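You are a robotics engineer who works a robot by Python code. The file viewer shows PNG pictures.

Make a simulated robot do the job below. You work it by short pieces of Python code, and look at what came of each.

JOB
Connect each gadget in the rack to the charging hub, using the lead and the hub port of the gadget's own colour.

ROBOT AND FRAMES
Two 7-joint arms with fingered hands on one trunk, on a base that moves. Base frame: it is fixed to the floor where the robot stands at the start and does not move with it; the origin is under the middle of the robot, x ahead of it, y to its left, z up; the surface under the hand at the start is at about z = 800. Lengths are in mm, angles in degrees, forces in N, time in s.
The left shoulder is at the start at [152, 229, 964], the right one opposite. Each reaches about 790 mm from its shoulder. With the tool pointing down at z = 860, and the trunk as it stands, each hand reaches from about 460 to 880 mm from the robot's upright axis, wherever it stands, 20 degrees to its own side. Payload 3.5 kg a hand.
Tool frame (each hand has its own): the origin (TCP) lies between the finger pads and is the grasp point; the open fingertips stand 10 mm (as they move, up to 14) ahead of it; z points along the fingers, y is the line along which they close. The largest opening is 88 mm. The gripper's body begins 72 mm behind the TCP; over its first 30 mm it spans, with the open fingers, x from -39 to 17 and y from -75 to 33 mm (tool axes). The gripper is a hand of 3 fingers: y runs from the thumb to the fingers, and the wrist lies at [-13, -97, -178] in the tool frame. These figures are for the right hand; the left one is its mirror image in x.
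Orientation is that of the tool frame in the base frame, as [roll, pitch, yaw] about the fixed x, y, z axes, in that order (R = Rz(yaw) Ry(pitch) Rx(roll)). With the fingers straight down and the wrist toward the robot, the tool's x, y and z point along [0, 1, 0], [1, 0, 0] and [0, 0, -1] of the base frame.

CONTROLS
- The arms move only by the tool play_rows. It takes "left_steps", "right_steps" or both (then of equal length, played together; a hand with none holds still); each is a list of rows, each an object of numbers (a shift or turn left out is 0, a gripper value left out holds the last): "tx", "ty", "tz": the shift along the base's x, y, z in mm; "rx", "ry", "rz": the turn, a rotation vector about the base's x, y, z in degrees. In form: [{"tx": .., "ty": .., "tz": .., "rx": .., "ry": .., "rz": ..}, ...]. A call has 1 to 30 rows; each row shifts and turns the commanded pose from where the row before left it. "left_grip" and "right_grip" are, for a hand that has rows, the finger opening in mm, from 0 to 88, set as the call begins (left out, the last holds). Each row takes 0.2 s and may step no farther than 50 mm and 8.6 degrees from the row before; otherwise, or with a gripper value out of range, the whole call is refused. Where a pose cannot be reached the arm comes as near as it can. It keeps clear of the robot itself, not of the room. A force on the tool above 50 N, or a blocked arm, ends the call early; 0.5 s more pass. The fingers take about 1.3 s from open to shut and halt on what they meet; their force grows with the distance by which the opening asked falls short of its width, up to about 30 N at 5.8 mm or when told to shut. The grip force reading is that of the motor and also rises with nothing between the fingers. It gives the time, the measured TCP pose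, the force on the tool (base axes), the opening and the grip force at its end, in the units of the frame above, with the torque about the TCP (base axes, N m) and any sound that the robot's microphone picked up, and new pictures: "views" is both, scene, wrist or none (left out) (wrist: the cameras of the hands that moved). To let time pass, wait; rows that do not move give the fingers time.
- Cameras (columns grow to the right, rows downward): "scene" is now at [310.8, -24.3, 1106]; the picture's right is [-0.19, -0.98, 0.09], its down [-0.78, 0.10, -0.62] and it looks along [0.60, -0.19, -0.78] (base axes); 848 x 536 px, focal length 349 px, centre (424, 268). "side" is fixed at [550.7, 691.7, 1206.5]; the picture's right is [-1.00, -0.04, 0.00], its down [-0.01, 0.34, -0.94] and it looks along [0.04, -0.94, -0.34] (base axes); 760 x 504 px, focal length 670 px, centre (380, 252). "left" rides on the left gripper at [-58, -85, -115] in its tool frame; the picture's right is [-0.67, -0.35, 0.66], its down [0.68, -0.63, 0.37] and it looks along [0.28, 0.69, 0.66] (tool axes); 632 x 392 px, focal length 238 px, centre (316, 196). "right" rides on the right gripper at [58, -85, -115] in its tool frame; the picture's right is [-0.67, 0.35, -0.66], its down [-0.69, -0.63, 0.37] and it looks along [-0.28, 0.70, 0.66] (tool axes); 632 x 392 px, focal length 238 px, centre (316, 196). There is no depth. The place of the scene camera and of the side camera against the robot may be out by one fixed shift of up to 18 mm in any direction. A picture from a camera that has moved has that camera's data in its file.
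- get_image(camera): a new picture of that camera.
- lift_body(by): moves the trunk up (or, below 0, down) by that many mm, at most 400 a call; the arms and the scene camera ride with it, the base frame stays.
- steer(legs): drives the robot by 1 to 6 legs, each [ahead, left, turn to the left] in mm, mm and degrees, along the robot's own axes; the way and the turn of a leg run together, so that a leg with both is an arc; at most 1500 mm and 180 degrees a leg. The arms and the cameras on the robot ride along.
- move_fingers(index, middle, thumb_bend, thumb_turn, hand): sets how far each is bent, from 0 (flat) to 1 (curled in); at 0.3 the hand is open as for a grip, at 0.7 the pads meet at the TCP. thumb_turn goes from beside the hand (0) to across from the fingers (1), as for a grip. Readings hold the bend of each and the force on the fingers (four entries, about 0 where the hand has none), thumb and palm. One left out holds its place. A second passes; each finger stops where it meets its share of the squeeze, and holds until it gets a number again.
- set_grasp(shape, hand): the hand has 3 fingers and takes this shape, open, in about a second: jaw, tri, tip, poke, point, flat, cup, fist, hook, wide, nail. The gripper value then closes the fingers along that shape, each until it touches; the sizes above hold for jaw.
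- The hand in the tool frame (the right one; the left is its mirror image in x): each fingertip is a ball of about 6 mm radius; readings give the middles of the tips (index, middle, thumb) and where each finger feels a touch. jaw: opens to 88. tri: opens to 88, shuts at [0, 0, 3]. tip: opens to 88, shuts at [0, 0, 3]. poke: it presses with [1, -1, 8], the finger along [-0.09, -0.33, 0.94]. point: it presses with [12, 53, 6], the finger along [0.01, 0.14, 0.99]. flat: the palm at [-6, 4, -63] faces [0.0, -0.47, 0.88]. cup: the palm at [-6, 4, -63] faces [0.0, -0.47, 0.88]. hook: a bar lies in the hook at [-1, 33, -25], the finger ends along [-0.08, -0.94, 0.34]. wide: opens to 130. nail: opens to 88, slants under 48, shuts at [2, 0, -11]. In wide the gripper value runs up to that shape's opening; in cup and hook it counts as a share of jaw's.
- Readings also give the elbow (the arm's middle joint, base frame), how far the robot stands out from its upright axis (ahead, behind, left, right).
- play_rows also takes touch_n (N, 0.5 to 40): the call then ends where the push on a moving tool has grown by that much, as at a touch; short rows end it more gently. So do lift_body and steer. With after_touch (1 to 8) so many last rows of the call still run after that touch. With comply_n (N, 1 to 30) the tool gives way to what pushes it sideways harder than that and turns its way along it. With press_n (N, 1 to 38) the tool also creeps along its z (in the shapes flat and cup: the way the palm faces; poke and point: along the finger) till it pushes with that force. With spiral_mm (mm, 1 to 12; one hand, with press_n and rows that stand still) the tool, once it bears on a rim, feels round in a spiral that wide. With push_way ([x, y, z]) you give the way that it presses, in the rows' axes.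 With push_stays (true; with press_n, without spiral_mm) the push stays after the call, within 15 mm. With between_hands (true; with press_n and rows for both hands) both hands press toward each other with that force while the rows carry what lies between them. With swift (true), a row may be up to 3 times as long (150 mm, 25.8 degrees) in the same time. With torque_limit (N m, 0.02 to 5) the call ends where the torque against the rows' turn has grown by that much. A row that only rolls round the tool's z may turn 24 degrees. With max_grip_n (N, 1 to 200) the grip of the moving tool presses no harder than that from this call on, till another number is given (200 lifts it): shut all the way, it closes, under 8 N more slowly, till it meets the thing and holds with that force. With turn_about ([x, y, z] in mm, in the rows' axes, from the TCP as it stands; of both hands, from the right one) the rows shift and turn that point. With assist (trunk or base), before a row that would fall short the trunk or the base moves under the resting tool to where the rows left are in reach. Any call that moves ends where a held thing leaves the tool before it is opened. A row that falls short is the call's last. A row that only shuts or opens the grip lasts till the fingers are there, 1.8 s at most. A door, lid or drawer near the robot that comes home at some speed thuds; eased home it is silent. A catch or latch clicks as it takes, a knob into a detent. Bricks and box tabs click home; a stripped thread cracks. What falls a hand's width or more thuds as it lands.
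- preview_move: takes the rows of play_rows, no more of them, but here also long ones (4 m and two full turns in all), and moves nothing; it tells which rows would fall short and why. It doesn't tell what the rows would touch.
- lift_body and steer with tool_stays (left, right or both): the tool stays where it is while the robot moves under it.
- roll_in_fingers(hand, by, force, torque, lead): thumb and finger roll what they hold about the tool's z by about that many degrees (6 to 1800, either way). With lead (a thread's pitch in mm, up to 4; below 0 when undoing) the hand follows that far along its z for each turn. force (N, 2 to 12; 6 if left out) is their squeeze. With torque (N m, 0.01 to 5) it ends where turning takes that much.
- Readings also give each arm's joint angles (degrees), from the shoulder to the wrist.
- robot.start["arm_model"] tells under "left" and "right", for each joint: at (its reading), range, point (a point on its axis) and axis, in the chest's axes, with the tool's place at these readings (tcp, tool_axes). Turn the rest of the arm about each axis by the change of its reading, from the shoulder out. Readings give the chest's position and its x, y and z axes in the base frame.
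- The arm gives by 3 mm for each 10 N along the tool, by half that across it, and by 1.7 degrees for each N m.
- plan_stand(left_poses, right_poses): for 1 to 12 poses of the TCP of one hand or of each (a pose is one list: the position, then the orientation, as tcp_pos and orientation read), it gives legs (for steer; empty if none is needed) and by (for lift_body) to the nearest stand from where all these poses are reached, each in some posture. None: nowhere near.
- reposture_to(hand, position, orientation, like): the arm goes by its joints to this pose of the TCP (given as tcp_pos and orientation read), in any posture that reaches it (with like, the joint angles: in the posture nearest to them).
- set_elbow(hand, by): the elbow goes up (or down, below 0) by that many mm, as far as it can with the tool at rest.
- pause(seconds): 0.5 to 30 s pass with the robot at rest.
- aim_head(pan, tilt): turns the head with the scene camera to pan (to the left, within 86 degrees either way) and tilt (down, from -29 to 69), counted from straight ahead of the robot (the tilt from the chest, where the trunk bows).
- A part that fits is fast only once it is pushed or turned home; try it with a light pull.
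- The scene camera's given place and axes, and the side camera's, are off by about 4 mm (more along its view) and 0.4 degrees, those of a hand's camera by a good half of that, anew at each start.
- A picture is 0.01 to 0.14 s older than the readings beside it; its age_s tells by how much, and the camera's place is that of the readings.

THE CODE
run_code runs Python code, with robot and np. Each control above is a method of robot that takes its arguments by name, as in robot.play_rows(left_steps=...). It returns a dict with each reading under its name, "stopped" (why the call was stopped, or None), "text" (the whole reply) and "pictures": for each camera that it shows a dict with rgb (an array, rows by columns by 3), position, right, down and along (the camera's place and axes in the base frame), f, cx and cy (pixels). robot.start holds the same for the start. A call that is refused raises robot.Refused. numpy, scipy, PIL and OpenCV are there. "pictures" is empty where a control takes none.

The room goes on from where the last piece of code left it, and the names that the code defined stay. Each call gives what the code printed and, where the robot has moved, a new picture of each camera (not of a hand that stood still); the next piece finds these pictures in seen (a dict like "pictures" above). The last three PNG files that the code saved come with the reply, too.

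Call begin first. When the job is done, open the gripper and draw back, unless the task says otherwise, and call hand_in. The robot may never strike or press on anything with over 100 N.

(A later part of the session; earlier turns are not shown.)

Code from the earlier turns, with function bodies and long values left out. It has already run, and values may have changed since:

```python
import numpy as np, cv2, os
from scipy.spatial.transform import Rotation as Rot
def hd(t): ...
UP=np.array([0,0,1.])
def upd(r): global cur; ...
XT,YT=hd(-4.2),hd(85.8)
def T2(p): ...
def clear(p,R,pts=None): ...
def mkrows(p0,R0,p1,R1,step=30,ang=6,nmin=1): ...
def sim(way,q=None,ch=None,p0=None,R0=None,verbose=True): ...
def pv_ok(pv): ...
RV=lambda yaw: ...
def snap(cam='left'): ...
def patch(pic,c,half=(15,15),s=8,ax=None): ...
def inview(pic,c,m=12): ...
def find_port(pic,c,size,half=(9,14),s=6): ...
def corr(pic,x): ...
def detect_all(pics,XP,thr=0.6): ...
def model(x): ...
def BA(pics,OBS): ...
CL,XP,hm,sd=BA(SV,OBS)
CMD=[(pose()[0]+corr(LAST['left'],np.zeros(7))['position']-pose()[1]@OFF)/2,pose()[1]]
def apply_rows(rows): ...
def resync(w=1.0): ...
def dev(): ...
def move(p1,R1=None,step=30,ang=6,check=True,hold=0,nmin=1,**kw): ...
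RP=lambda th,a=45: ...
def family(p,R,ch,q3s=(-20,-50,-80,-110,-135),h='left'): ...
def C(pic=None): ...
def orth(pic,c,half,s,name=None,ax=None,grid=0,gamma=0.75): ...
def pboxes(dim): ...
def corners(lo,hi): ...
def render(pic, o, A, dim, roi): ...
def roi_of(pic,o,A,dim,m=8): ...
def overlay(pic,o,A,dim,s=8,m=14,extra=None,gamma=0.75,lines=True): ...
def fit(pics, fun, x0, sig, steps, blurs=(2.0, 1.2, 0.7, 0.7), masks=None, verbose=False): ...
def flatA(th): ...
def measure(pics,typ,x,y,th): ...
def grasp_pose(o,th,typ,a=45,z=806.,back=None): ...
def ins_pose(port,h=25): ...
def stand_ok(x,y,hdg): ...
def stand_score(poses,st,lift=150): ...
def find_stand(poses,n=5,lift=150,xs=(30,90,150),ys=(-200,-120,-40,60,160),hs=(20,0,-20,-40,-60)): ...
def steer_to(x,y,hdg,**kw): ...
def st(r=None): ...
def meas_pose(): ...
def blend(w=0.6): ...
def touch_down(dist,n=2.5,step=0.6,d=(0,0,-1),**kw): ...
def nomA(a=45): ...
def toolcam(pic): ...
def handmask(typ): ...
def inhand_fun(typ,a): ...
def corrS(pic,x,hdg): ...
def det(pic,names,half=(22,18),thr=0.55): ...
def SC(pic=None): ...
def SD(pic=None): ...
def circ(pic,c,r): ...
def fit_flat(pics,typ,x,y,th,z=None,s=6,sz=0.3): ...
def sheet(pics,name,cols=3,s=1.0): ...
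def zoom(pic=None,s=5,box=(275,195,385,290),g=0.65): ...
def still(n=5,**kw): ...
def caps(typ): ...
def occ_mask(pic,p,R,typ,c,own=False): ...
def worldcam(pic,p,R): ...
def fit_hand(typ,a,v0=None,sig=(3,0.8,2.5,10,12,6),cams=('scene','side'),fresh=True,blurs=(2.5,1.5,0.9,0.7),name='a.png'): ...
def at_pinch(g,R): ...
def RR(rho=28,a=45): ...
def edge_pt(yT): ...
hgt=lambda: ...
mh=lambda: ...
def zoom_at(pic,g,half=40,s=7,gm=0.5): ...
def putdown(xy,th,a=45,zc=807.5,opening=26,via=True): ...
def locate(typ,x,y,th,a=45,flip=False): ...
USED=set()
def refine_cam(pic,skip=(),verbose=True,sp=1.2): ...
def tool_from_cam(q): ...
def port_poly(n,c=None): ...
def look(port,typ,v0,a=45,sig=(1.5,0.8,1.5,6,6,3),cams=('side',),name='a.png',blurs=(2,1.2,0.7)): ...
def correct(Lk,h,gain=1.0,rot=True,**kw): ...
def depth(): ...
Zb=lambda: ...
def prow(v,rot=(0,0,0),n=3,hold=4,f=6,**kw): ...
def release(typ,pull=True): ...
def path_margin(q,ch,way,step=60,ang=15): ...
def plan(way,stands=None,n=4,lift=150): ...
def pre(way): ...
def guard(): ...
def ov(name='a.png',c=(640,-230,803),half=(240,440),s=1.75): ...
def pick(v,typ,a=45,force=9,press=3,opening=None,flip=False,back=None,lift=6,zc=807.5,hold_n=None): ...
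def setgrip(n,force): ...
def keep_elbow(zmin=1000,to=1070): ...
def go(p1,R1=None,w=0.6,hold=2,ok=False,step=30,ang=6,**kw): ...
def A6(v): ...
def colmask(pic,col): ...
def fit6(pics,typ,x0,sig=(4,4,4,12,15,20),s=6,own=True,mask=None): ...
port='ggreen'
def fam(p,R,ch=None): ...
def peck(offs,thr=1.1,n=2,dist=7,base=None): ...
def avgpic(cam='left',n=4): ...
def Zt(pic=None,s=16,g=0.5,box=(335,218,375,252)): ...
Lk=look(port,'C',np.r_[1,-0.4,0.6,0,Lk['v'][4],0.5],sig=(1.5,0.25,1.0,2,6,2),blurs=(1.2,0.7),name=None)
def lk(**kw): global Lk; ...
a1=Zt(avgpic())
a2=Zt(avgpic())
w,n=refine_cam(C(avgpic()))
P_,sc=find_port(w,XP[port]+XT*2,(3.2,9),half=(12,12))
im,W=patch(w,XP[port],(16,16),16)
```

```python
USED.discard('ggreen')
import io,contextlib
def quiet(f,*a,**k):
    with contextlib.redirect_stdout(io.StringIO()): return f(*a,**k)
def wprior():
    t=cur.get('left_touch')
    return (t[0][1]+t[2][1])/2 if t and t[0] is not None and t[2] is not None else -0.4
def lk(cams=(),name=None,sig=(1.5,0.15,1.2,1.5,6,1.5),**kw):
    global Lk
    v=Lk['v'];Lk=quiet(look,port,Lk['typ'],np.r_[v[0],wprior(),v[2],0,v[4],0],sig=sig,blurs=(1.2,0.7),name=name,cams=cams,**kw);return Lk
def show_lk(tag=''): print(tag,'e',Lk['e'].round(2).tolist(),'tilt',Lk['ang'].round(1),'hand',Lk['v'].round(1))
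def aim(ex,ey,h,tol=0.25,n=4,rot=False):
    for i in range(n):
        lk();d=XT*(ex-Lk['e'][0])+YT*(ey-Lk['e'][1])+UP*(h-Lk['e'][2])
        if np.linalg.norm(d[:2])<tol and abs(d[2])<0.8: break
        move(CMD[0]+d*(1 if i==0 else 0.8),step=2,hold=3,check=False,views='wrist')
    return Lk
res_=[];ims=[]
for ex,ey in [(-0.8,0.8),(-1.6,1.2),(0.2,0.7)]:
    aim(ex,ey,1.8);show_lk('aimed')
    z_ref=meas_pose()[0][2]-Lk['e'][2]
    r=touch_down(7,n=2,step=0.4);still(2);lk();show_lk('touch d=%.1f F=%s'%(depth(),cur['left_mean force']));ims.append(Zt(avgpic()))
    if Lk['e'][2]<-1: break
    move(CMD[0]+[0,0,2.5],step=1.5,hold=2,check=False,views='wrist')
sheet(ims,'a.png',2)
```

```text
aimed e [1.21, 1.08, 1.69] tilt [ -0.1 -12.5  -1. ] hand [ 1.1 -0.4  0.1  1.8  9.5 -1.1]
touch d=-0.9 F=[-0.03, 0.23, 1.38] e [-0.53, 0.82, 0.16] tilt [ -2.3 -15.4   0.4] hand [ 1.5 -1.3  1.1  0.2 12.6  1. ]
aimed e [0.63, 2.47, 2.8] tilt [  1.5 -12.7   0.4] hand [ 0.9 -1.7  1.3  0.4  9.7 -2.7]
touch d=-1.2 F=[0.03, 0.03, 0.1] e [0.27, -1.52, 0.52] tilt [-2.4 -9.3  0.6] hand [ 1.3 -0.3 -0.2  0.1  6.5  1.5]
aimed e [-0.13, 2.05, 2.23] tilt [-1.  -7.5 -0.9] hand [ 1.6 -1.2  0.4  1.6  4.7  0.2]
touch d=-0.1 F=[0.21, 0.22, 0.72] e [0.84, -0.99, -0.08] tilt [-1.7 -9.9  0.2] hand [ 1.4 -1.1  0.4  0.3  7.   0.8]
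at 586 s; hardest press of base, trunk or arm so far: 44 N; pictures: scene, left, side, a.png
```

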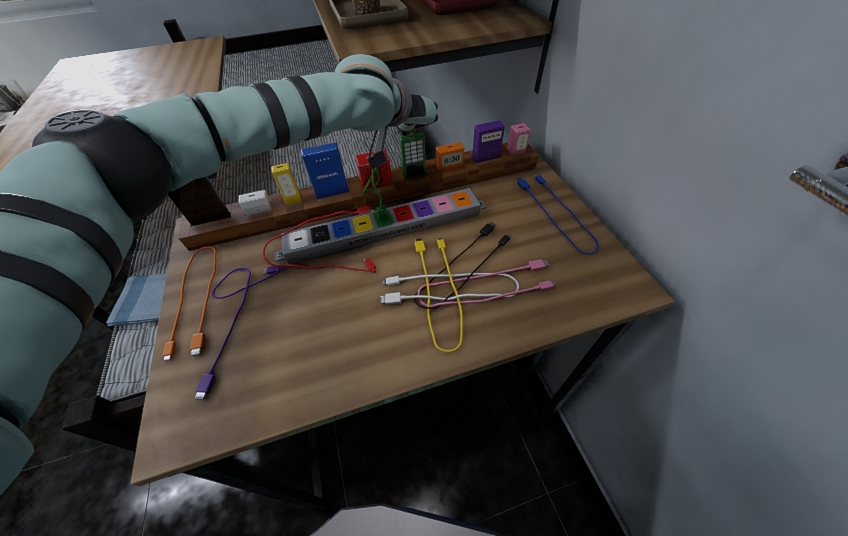

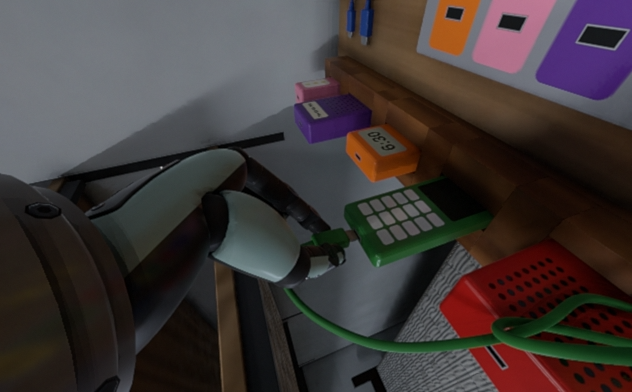

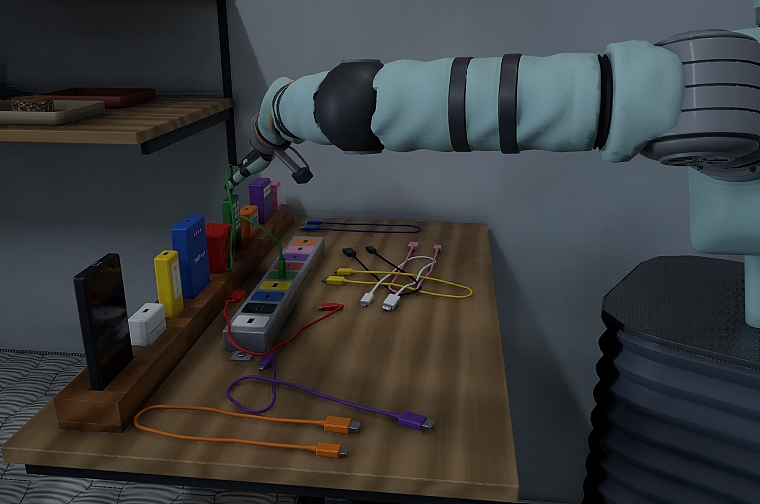

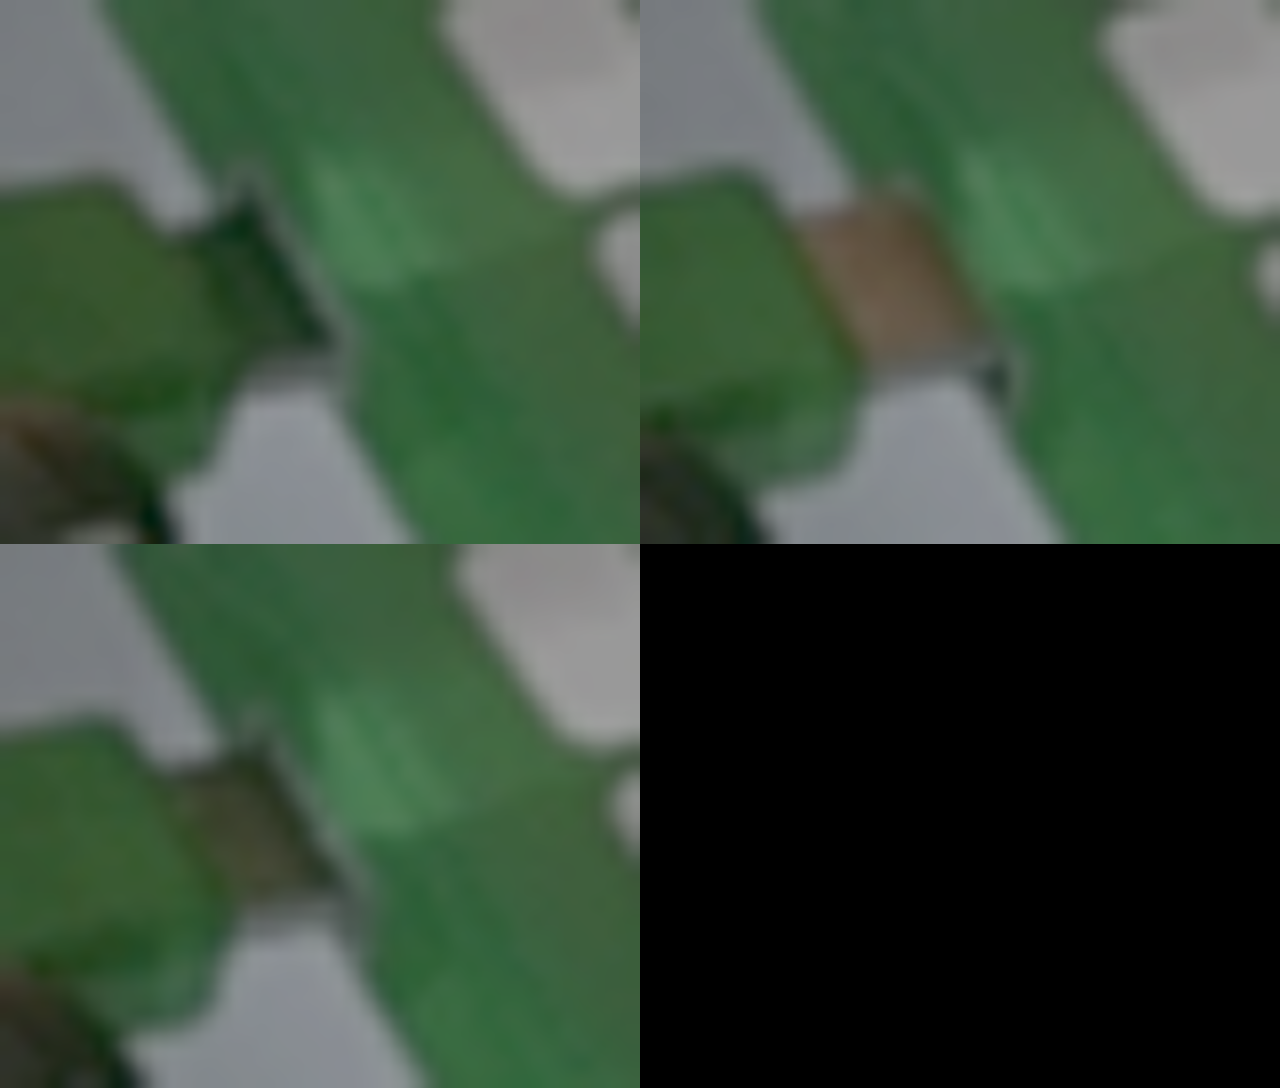

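```python
WS=[]
def wprior():
    t=cur.get('left_touch')
    if t and t[0] is not None and t[2] is not None: WS.append((t[0][1]+t[2][1])/2)
    return W0[0]
W0=[-0.85]
move(CMD[0]+[0,0,2],step=1.5,hold=3,check=False,views='wrist')
def rep(tag):
    lk();print(tag,'e',Lk['e'].round(2).tolist(),'hand',Lk['v'].round(1),'tool',(T2(Lk['p']-XP[port])).round(2).tolist(),'cmd',T2(CMD[0]-XP[port]).round(2).tolist(),'read',T2(meas_pose()[0]-XP[port]).round(1))
for i in range(4): still(2);rep('rest')
for d in [XT*0.6,XT*0.6,-XT*0.6,-XT*0.6,YT*0.6,YT*0.6,-YT*0.6,-YT*0.6]:
    move(CMD[0]+d,hold=4,check=False,views='wrist');rep(str(T2(d).round(1)))
print(np.round(WS,1),np.mean(WS))
```

```text
rest e [-0.36, -0.33, 4.19] hand [ 2.  -0.8 -0.1  0.6  4.   0.3] tool [-4.79, -0.93, 25.36] cmd [-5.38, 0.18, 24.53] read [-5.4 -0.8 25.1]
rest e [0.55, 0.82, 4.1] hand [ 2.2 -0.9 -0.5  1.6  5.8 -2.9] tool [-4.84, -0.8, 25.43] cmd [-5.38, 0.18, 24.53] read [-5.4 -0.8 25.1]
rest e [0.25, 0.5, 3.83] hand [ 2.5 -0.8 -0.2  2.9  5.7 -2.1] tool [-4.92, -0.83, 25.47] cmd [-5.38, 0.18, 24.53] read [-5.4 -0.8 25.1]
rest e [-1.49, -0.46, 2.73] hand [ 3.4 -0.8  0.2  1.1  1.2  0.2] tool [-4.92, -1.06, 25.37] cmd [-5.38, 0.18, 24.53] read [-5.4 -0.8 25.1]
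[0.6 0.  0. ] e [-1.84, -1.78, 3.97] hand [ 2.6 -0.8  0.4  0.8  0.7  4.2] tool [-4.84, -1.2, 25.86] cmd [-4.78, 0.18, 24.53] read [-5.1 -1.2 25.3]
[0.6 0.  0. ] e [-0.76, -1.59, 3.9] hand [ 2.1 -0.8  0.5  1.4  2.1  3.9] tool [-4.09, -1.07, 25.22] cmd [-4.18, 0.18, 24.53] read [-4.6 -0.9 24.7]
[-0.6 -0.  -0. ] e [-0.44, -2.12, 3.66] hand [ 1.9 -0.8  0.5  1.2  2.2  3.3] tool [-3.71, -1.79, 24.82] cmd [-4.78, 0.18, 24.53] read [-4.6 -0.9 24.7]
[-0.6 -0.  -0. ] e [-0.76, -0.89, 4.47] hand [ 1.5 -0.8  0.3  0.9  3.2  0.9] tool [-4.53, -1.28, 25.25] cmd [-5.38, 0.18, 24.53] read [-5.6 -0.8 25.7]
[0.  0.6 0. ] e [-1.08, 0.29, 5.0] hand [ 1.5 -0.8  0.4  0.6  2.6  0.4] tool [-4.61, -0.33, 25.73] cmd [-5.38, 0.78, 24.53] read [-5.3  0.1 26.4]
[0.  0.6 0. ] e [-0.97, 0.25, 4.94] hand [ 1.5 -0.8  0.4  0.8  2.7  0.6] tool [-4.59, -0.27, 25.69] cmd [-5.38, 1.38, 24.53] read [-5.2  0.1 26.4]
[-0.  -0.6 -0. ] e [-0.08, -0.61, 4.69] hand [ 1.5 -0.8  0.4  0.9  3.   0.8] tool [-3.81, -1.06, 25.48] cmd [-5.38, 0.78, 24.53] read [-4.2  0.2 25.5]
[-0.  -0.6 -0. ] e [0.02, -0.56, 4.53] hand [ 1.5 -0.8  0.4  0.6  2.9  0.6] tool [-3.62, -1.05, 25.29] cmd [-5.38, 0.18, 24.53] read [-4.2  0.2 25.5]
[-2.1 -1.6 -1.2 -1.2 -1.4 -2.1 -1.  -0.5 -0.3 -1.2 -1.4 -0.9] -1.2333333333333332
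at 599 s; hardest press of base, trunk or arm so far: 44 N; pictures: scene, side
```

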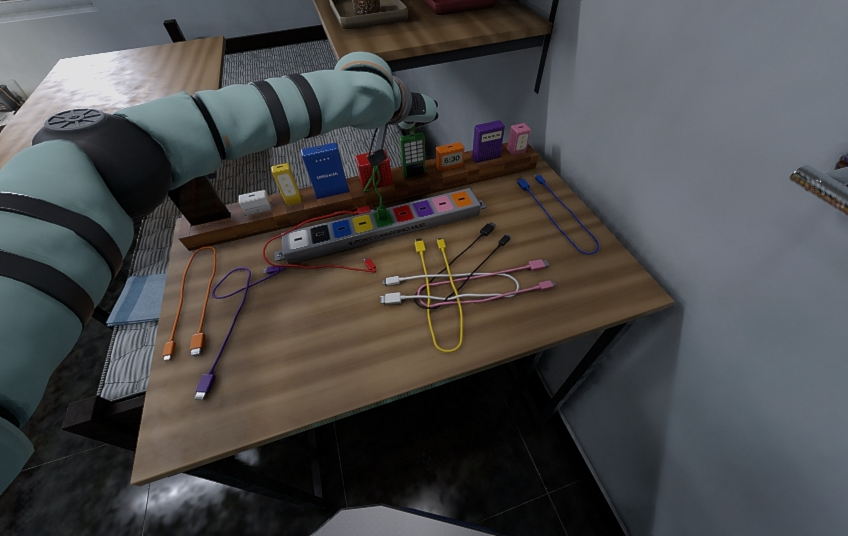

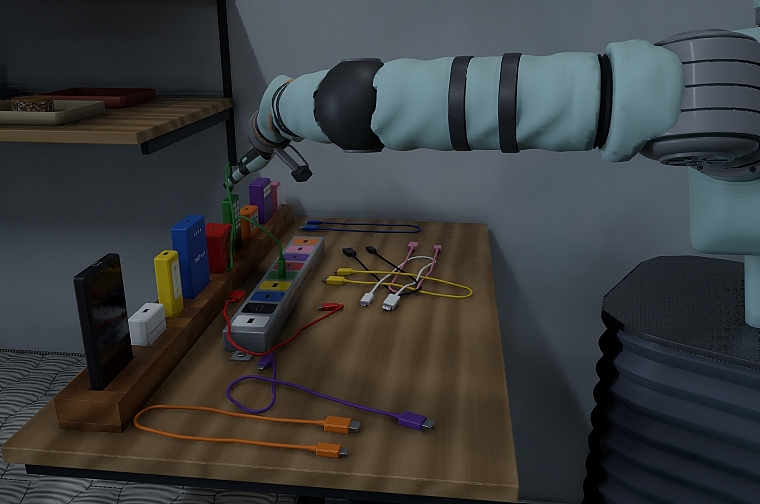

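```python
W0=[-1.05];VREF=np.array([1.5,-1.05,0.7,0.5,2.9,0.6])
def lk(cams=(),name=None,sig=(0.8,0.15,0.6,1.5,5,1.5),chain=True,**kw):
    global Lk
    v=VREF.copy();v[1]=wprior()
    if chain: v[4]=Lk['v'][4];v[0]=(v[0]+Lk['v'][0])/2
    Lk=quiet(look,port,Lk['typ'],v,sig=sig,blurs=(0.9,0.7),name=name,cams=cams,**kw);return Lk
lk(chain=False);show_lk('air')
z_ref=meas_pose()[0][2]-Lk['e'][2]
r=touch_down(8,n=1.8,step=0.4);still(2);lk();show_lk('touch');ims=[Zt(avgpic(n=2),12)]
for d in [0,1,1,1,-1,-1,-1,-1,-1]:
    prow(YT*d*1.0,f=1.5,hold=3,n=2);lk();show_lk('  tool '+str(T2(Lk['p']-XP[port]).round(1)));ims.append(Zt(avgpic(n=2),12))
sheet(ims[1:],'a.png',3)
```

```text
air e [-0.01, -0.6, 4.59] tilt [-2.1 -6.2 -0.8] hand [ 1.5 -1.   0.6  1.3  3.5  1.2]
touch e [0.25, -1.86, -0.21] tilt [ -4.1 -11.5  -0.3] hand [ 1.9 -1.1  0.2  0.9  8.9  3. ]
  depth 0.1 F [0.43, -0.39, 1.51] ff 9.5  
  tool [-5.4 -1.9 20.8] e [0.18, -1.48, 0.23] tilt [ -2.8 -14.   -1.2] hand [ 1.7 -1.   1.   1.9 11.3  1.6]
  depth -0.3 F [-0.32, -0.33, 1.67] ff 9.8  
  tool [-5.7 -0.  21.2] e [-1.06, 0.17, 0.65] tilt [ -3.1 -16.1  -0.4] hand [ 1.8 -0.8  2.5  1.1 13.4  1.6]
  depth -0.3 F [0.14, -0.7, 1.2] ff 9.3  
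  tool [-5.4  0.8 21.2] e [-0.23, 1.08, 0.64] tilt [ -3.  -15.6  -0.2] hand [ 1.8 -0.9  1.8  1.  12.8  1.7]
  depth -0.0 F [0.53, -0.57, 1.44] ff 9.5  
  tool [-5.8  1.7 21.3] e [-0.37, 1.86, 0.87] tilt [ -3.4 -16.2  -0.3] hand [ 1.7 -0.9  1.8  1.  13.4  2. ]
  depth 0.5 F [0.31, -0.7, 0.52] ff 9.2  
  tool [-5.4  0.2 20.5] e [0.21, 1.08, 0.39] tilt [ -1.4 -15.1   0. ] hand [ 1.4 -0.9  1.2  0.7 12.3  0.1]
  depth 0.5 F [0.29, -0.49, 1.47] ff 9.2  
  tool [-5.5 -0.8 20.3] e [0.43, 0.16, 0.25] tilt [ -1.4 -16.2   0.9] hand [ 1.3 -0.9  1.2 -0.2 13.3 -0. ]
  depth 0.5 F [0.0, 0.1, 1.59] ff 9.0  
  tool [-5.4 -1.3 20.6] e [0.97, -0.64, 0.16] tilt [ -2.2 -17.5   1.4] hand [ 1.8 -0.9  1.2 -0.6 14.7  0.7]
  depth 0.3 F [0.11, 0.31, 1.21] ff 9.0  
  tool [-5.7 -2.3 20.6] e [0.85, -1.51, 0.08] tilt [ -2.1 -18.1   0.9] hand [ 2.  -1.   1.2 -0.2 15.2  0.7]
  depth 0.9 F [0.38, 0.46, 1.16] ff 8.8  
  tool [-5.8 -3.1 20.7] e [0.93, -2.25, 0.35] tilt [ -1.8 -18.5   0.3] hand [ 1.9 -1.   1.1  0.4 15.7  0.3]
at 615 s; hardest press of base, trunk or arm so far: 44 N; pictures: scene, left, side, a.png
```

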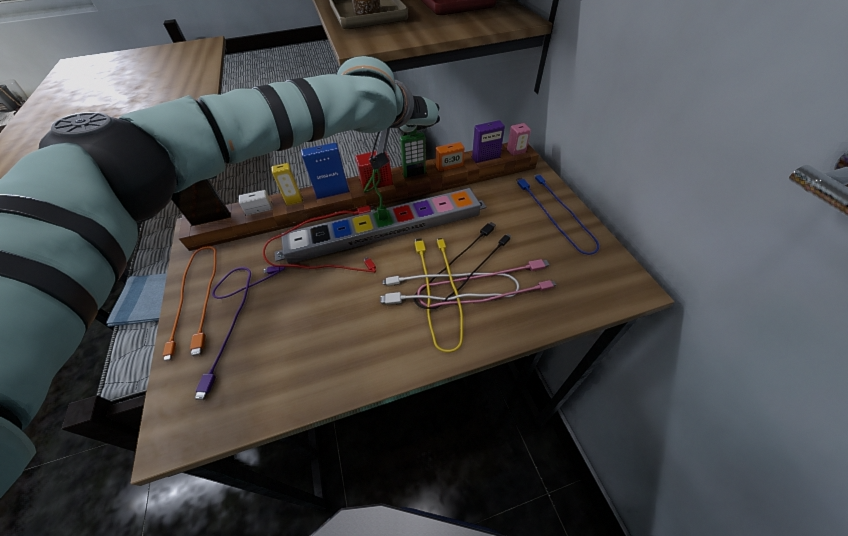

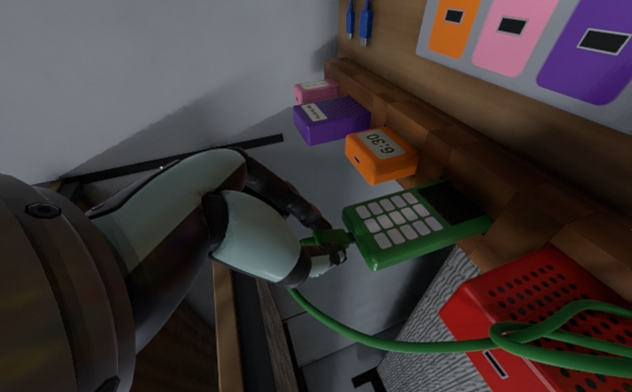

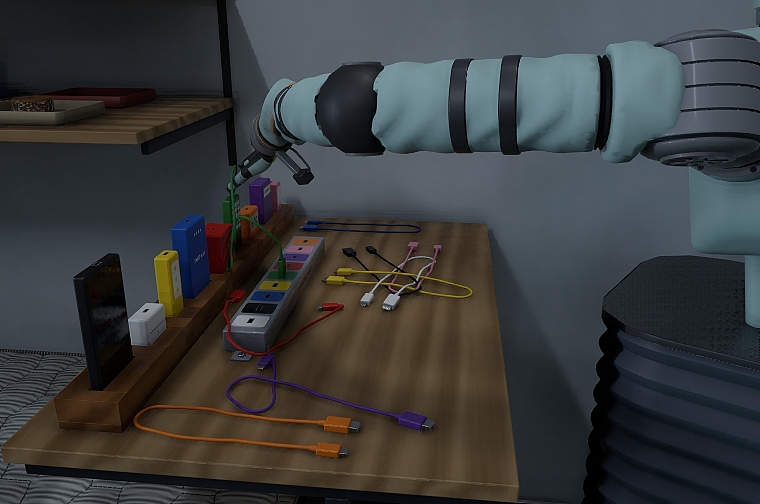

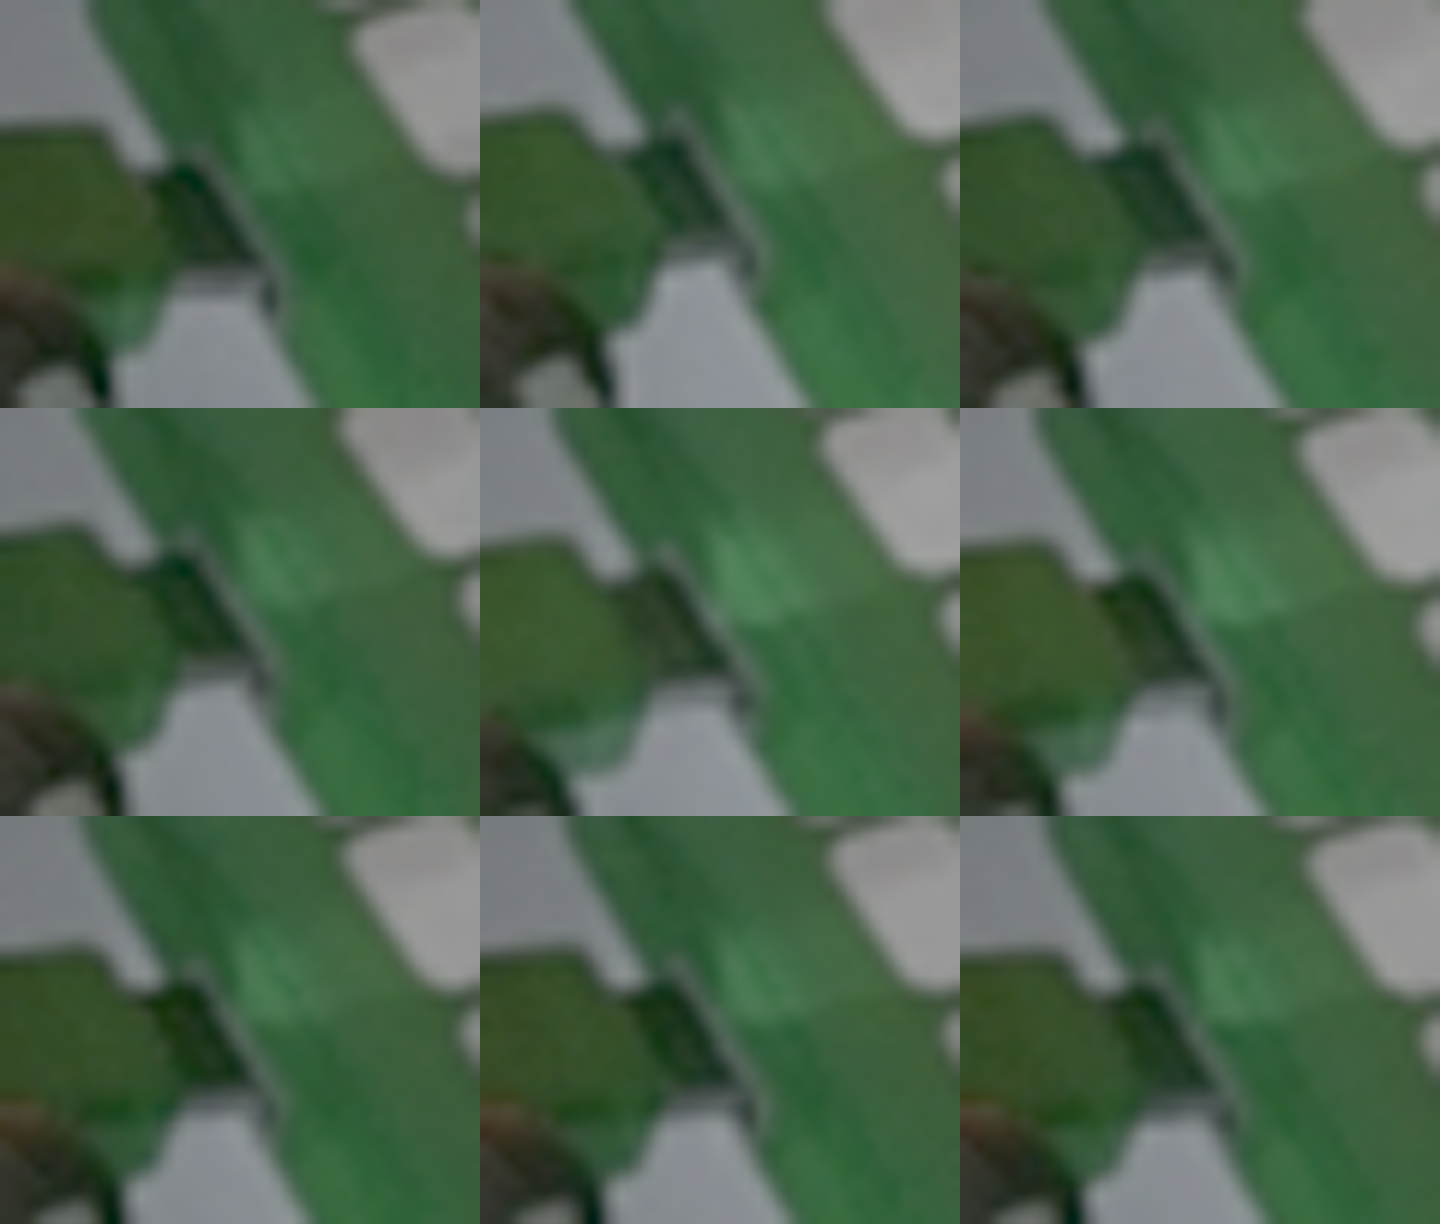

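```python
ims=[]
for d,dx in [(4,1.5),(3,0),(2,0),(1.5,0),(-6.5,0),(-5,0),(-2,0),(-1.5,0),(5,0)]:
    prow(YT*d+XT*dx,f=1.5,hold=4,n=int(abs(d))+1);lk();print('    tool',T2(Lk['p']-XP[port]).round(1),'tips y',cur['left_fingertips'][0][1],cur['left_fingertips'][2][1],'pitch',Lk['v'][4].round(1));ims.append(Zt(avgpic(n=2),12))
sheet(ims,'a.png',3)
```

```text
depth 0.0 F [-0.12, -1.03, 0.95] ff 9.8  
    tool [-4.   0.9 20.5] tips y 9.0 -11.3 pitch 10.6
  depth -0.2 F [0.18, -0.63, 1.6] ff 10.3  
    tool [-3.3  3.2 20.6] tips y 9.0 -12.1 pitch 9.8
  depth -1.1 F [-0.2, -1.2, 1.88] ff 10.0  
    tool [-3.1  5.5 21.2] tips y 9.0 -11.4 pitch 10.2
  depth -0.0 F [-0.31, -1.29, 1.65] ff 10.5  
    tool [-3.2  6.3 21.2] tips y 9.0 -11.4 pitch 10.0
  depth 0.5 F [0.17, -0.61, 1.21] ff 9.7  
    tool [-3.8  0.2 20. ] tips y 9.0 -11.4 pitch 11.9
  depth 1.3 F [-0.05, 0.75, 1.33] ff 9.5  
    tool [-3.5 -3.6 19.6] tips y 8.2 -11.4 pitch 14.5
  depth 2.1 F [-0.13, 0.9, 1.93] ff 9.1  
    tool [-4.1 -5.5 19.7] tips y 8.2 -11.4 pitch 17.1
  depth 0.7 F [0.05, 0.82, 1.91] ff 9.2  
    tool [-4.1 -6.9 20.2] tips y 8.2 -11.6 pitch 17.7
  depth 0.9 F [-0.33, 0.65, 1.28] ff 9.2  
    tool [-3.9 -3.1 20.2] tips y 8.2 -11.6 pitch 14.9
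at 632 s; hardest press of base, trunk or arm so far: 44 N; pictures: scene, side, a.png
```

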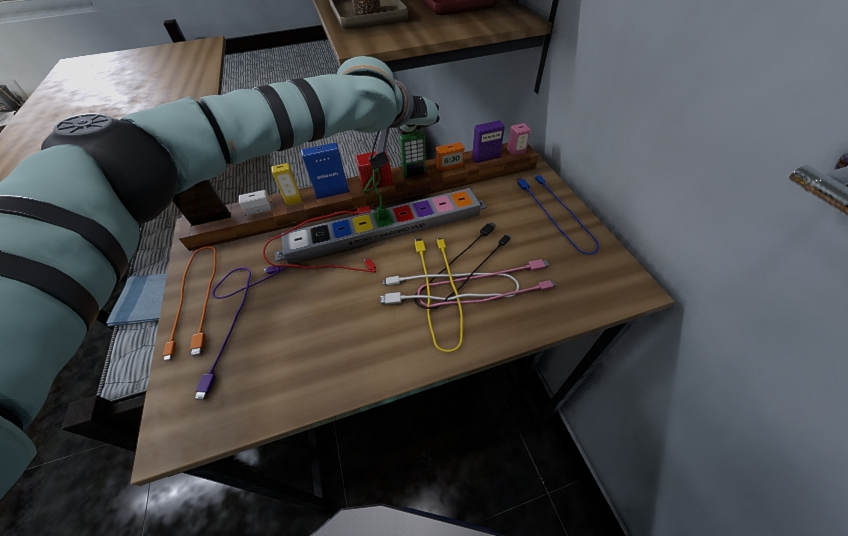

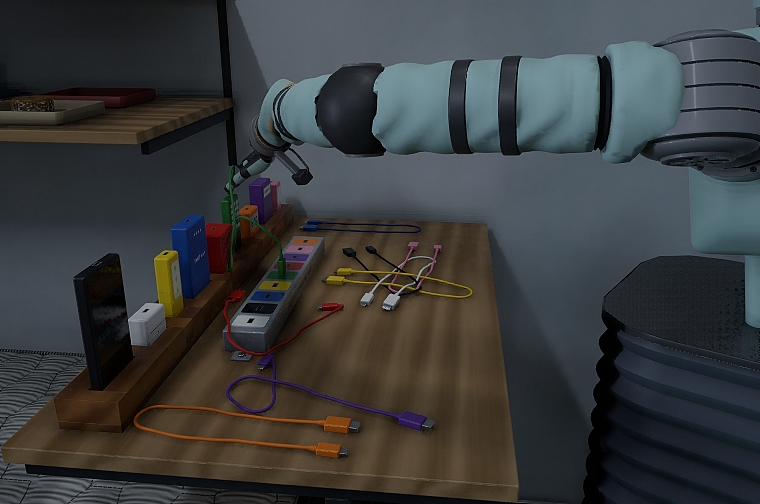

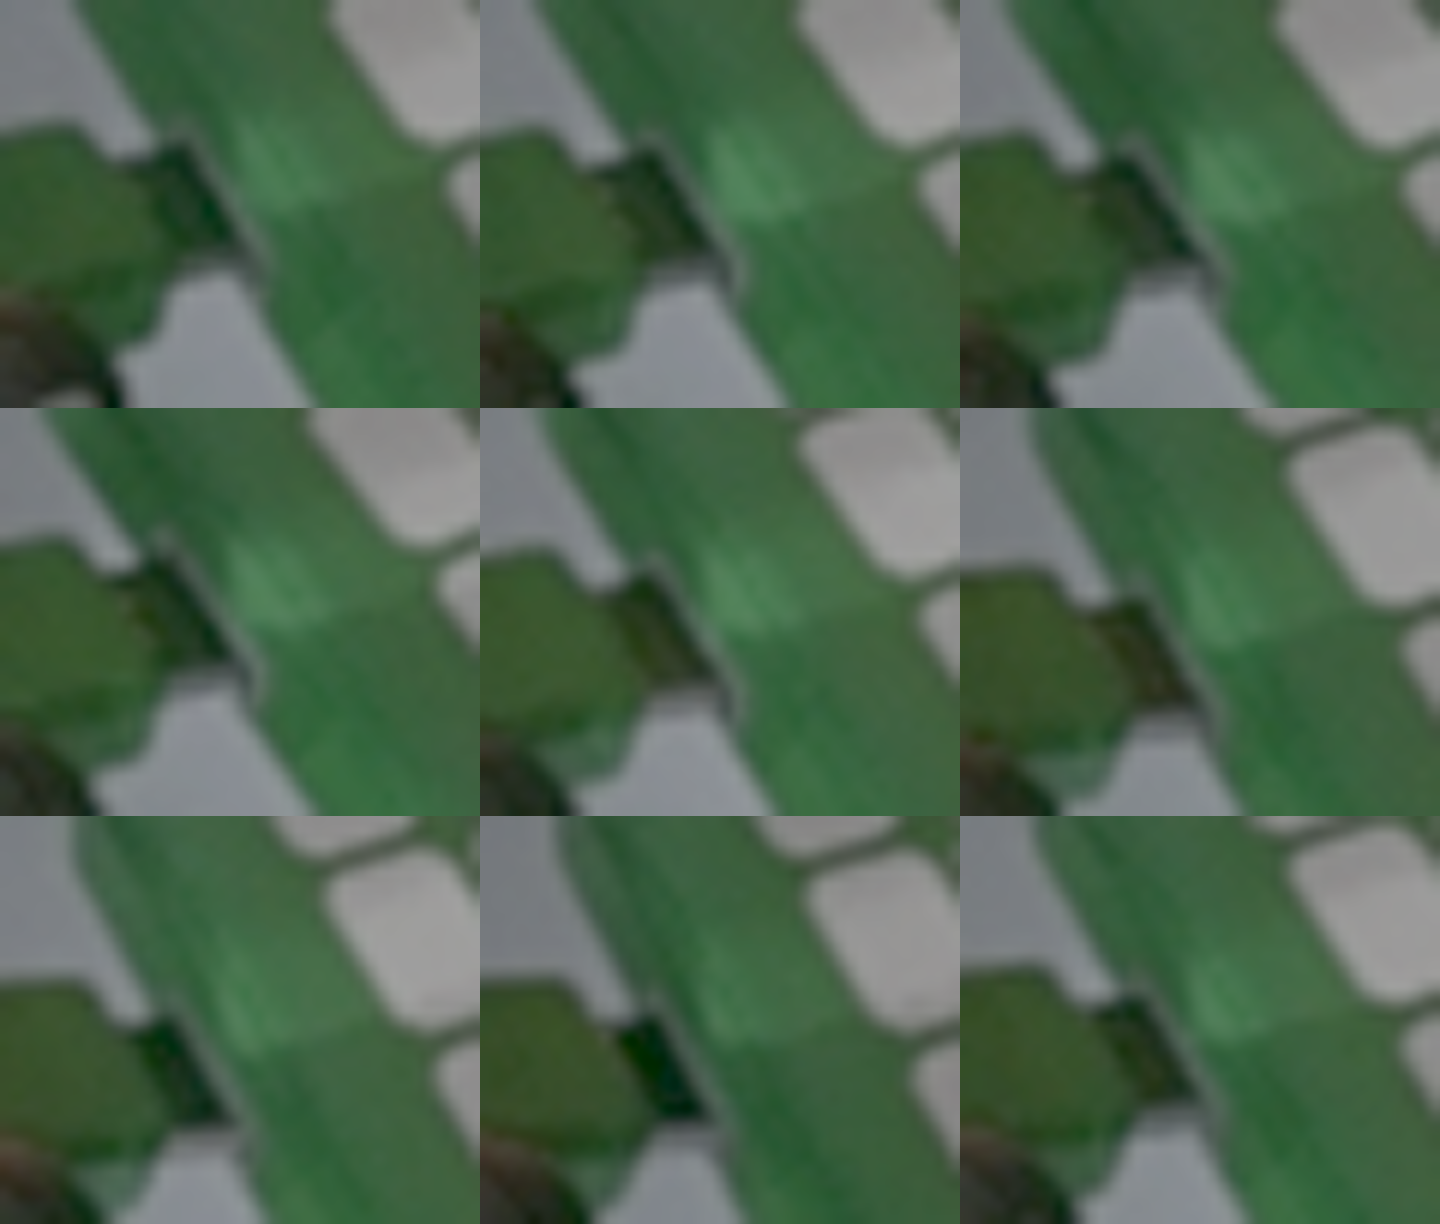

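```python
def turn_tip(rv,shift=(0,0,0),f=2,n=4,hold=3,**kw):
    dR=Rot.from_rotvec(np.radians(rv)).as_matrix();arm=Lk['p']-Lk['tip']
    return prow(dR@arm-arm+np.array(shift,float),rot=rv,n=n,f=f,hold=hold,**kw)
show_lk('now');ims=[]
for i in range(3):
    rv=-Lk['ang']*np.array([0.6,0.6,0.3]) if i<2 else -Lk['ang']*np.array([0.8,1,0.3])
    turn_tip(rv,shift=-(XT*Lk['e'][0]+YT*Lk['e'][1])*0.7,f=2);lk();show_lk();ims.append(Zt(avgpic(n=2),12))
sheet(ims+[Lk['ims'][0]],'a.png',3)
```

```text
now e [3.75, -2.53, 0.37] tilt [ -3.2 -17.7   0.1] hand [ 1.3 -1.1 -0.1  0.6 14.9  1.7]
  depth 1.2 F [-0.12, 0.25, 2.89] ff 9.5  
 e [1.81, -1.03, -0.67] tilt [-2.4 -7.9  0.8] hand [ 1.4 -1.  -0.3 -0.1 15.8  2.8]
  depth 0.8 F [0.19, -0.67, 1.94] ff 10.6  
 e [0.1, 0.38, -0.53] tilt [-0.1 -4.3 -0.6] hand [ 1.1 -1.1  0.   1.1 17.   2.2]
  depth 0.8 F [0.1, -0.31, 2.15] ff 10.4  
 e [-0.19, 0.18, -1.13] tilt [ 1.5  3.9 -1.3] hand [ 1.2 -1.1  0.1  1.6 12.9  0.8]
at 637 s; hardest press of base, trunk or arm so far: 44 N; pictures: scene, left, side, a.png
```

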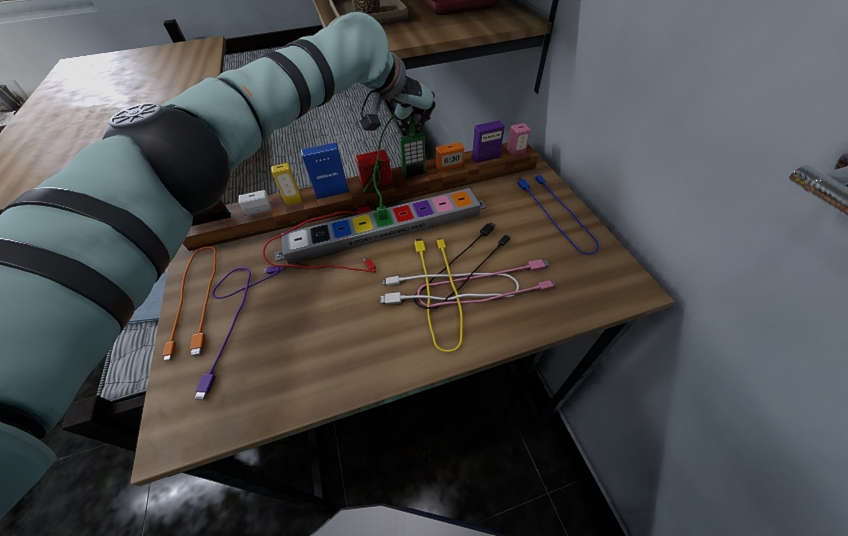

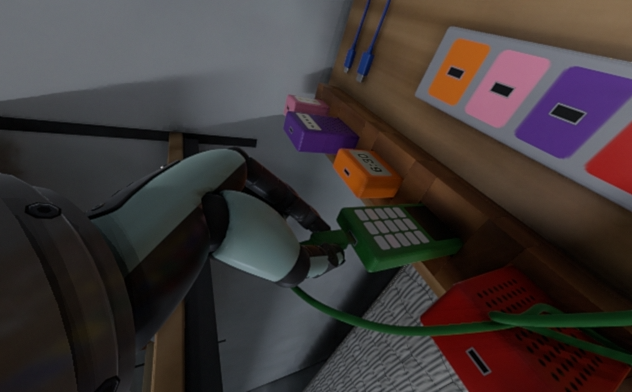

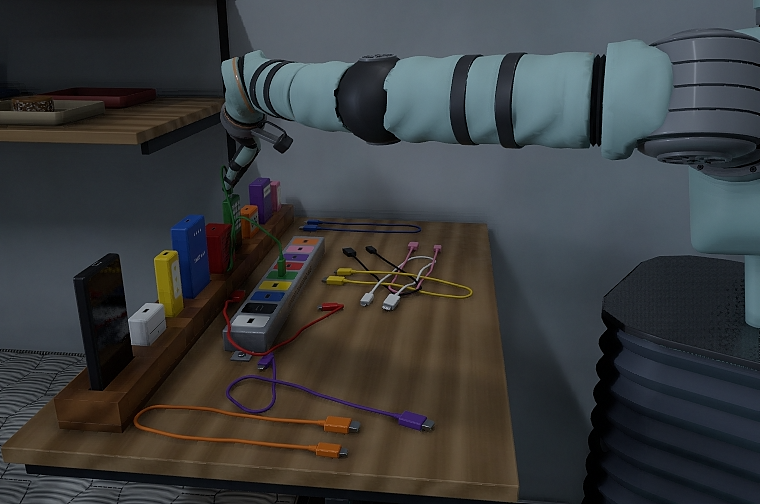

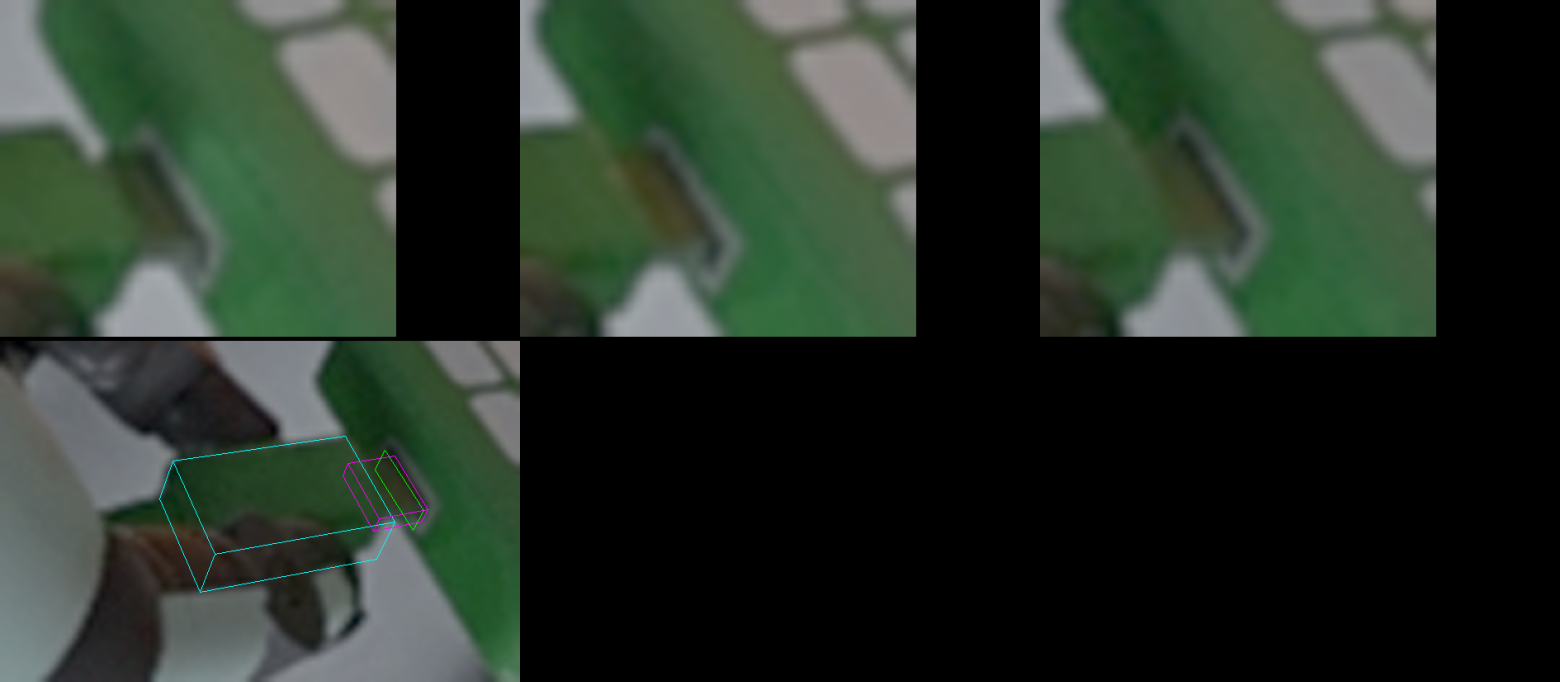

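```python
ims=[]
for f in (4,6,8):
    r=prow(0*XT,n=1,f=f,hold=5);lk();show_lk();ims.append(Zt(avgpic(n=2),12))
    if 'snap' in r['text'] or 'click' in r['text'] or abs(Lk['ang'][1])>9: break
sheet(ims+[Lk['ims'][0]],'a.png',2)
```

```text
depth 1.0 F [0.26, -0.22, 2.72] ff 10.4  
 e [-0.65, -0.45, -1.19] tilt [ 0.4  4.7 -1.2] hand [ 0.8 -1.   0.   1.7 12.1  1.9]
  depth 3.0 F [0.57, -0.64, 4.45] ff 10.7  
 e [-0.87, -0.44, -1.4] tilt [ 0.2  4.9 -1. ] hand [ 0.3 -1.1  0.2  1.5 11.8  2.1]
  depth 3.8 F [1.02, -0.79, 6.54] ff 10.6  
 e [-1.56, -0.09, -2.8] tilt [ 2.6  5.3 -1.1] hand [ 0.2 -1.1  0.3  1.3 11.3 -0.4]
at 641 s; hardest press of base, trunk or arm so far: 44 N; pictures: scene, side, a.png
```

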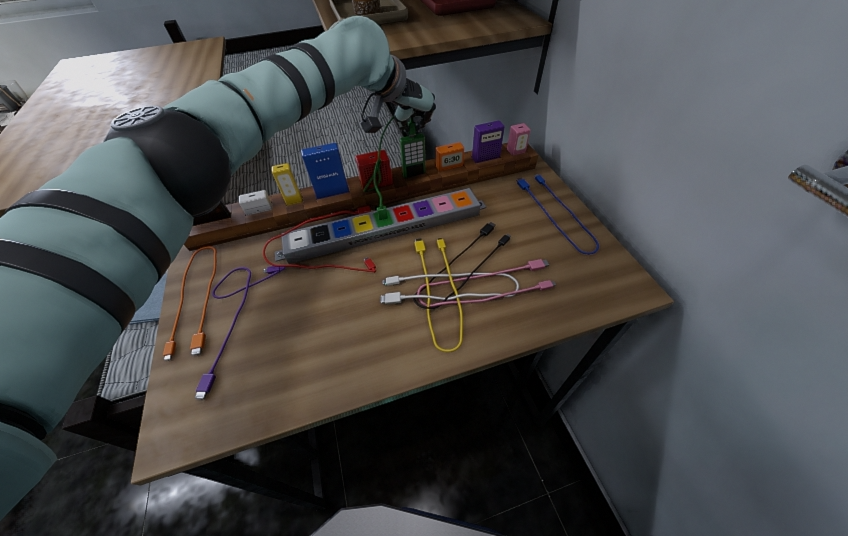

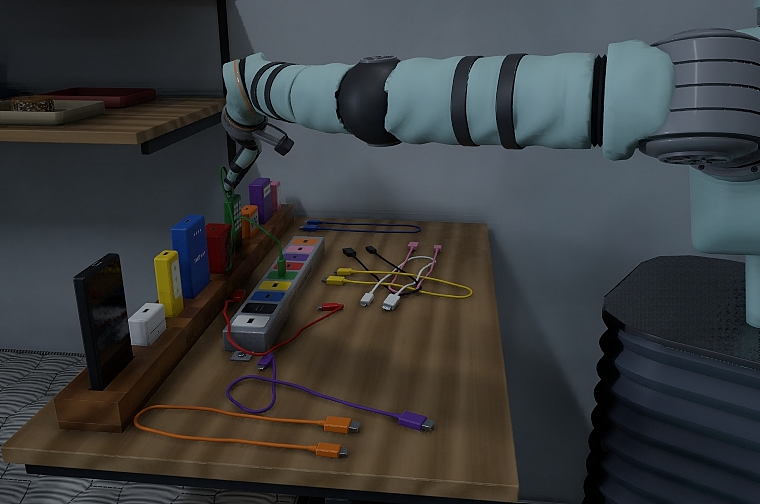

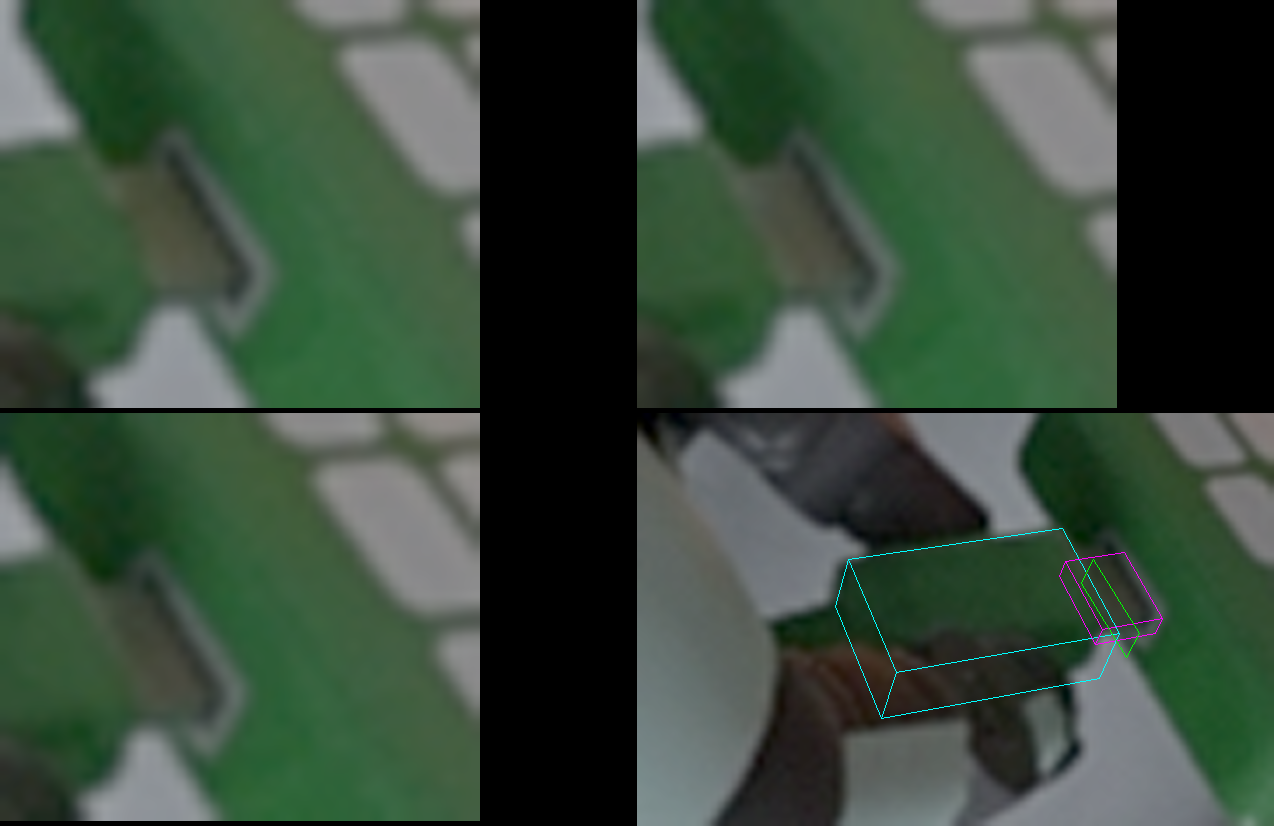

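```python
ims=[]
def step(rv,shift=(0,0,0),f=4,**kw):
    r=turn_tip(np.array(rv,float),shift=shift,f=f,n=3,hold=2,**kw);lk();show_lk('   ');ims.append(Zt(avgpic(n=2),12));return 'heard' in r['text']
for rv,sh in [(-YT*5,XT*1.5),(UP*5,0*XT),(-UP*10,0*XT),(UP*5,0*XT),(-XT*5,0*XT),(XT*8,0*XT)]:
    if step(rv,sh): break
sheet(ims,'a.png',3)
```

```text
depth 2.6 F [0.31, -0.03, 4.4] ff 9.4  
    e [-0.71, -0.18, -2.32] tilt [ 1.   2.8 -1.8] hand [ 0.8 -1.1  0.2  2.4  9.1  1. ]
  depth 1.9 F [0.48, -0.04, 4.02] ff 9.6  
    e [0.9, -0.15, -2.38] tilt [-0.  -2.7  3.6] hand [ 0.8 -1.   0.2  1.7 14.9  1.6]
  depth 2.3 F [0.31, -0.26, 3.67] ff 9.6  
    e [1.56, 0.09, -2.15] tilt [ 0.3 -4.6 -5.9] hand [ 0.6 -1.1  0.3  1.5 16.4  1.1]
  depth 2.7 F [0.36, -0.22, 3.78] ff 9.6  
    e [2.23, -0.27, -2.61] tilt [-0.4 -6.1 -0.7] hand [ 0.5 -1.1  0.1  1.3 18.3  1.7]
  depth 3.0 F [0.05, -0.31, 3.31] ff 9.9  
    e [2.22, -0.44, -2.37] tilt [-6.7 -6.  -0.6] hand [ 0.4 -1.1  0.1  1.7 18.6  3. ]
  depth 2.8 F [0.38, -0.07, 3.85] ff 9.7  
    e [1.62, -0.61, -2.31] tilt [ 2.1 -7.3 -1.2] hand [ 0.2 -1.1  0.1  1.7 19.4  2.3]
at 648 s; hardest press of base, trunk or arm so far: 44 N; pictures: scene, left, side, a.png
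```

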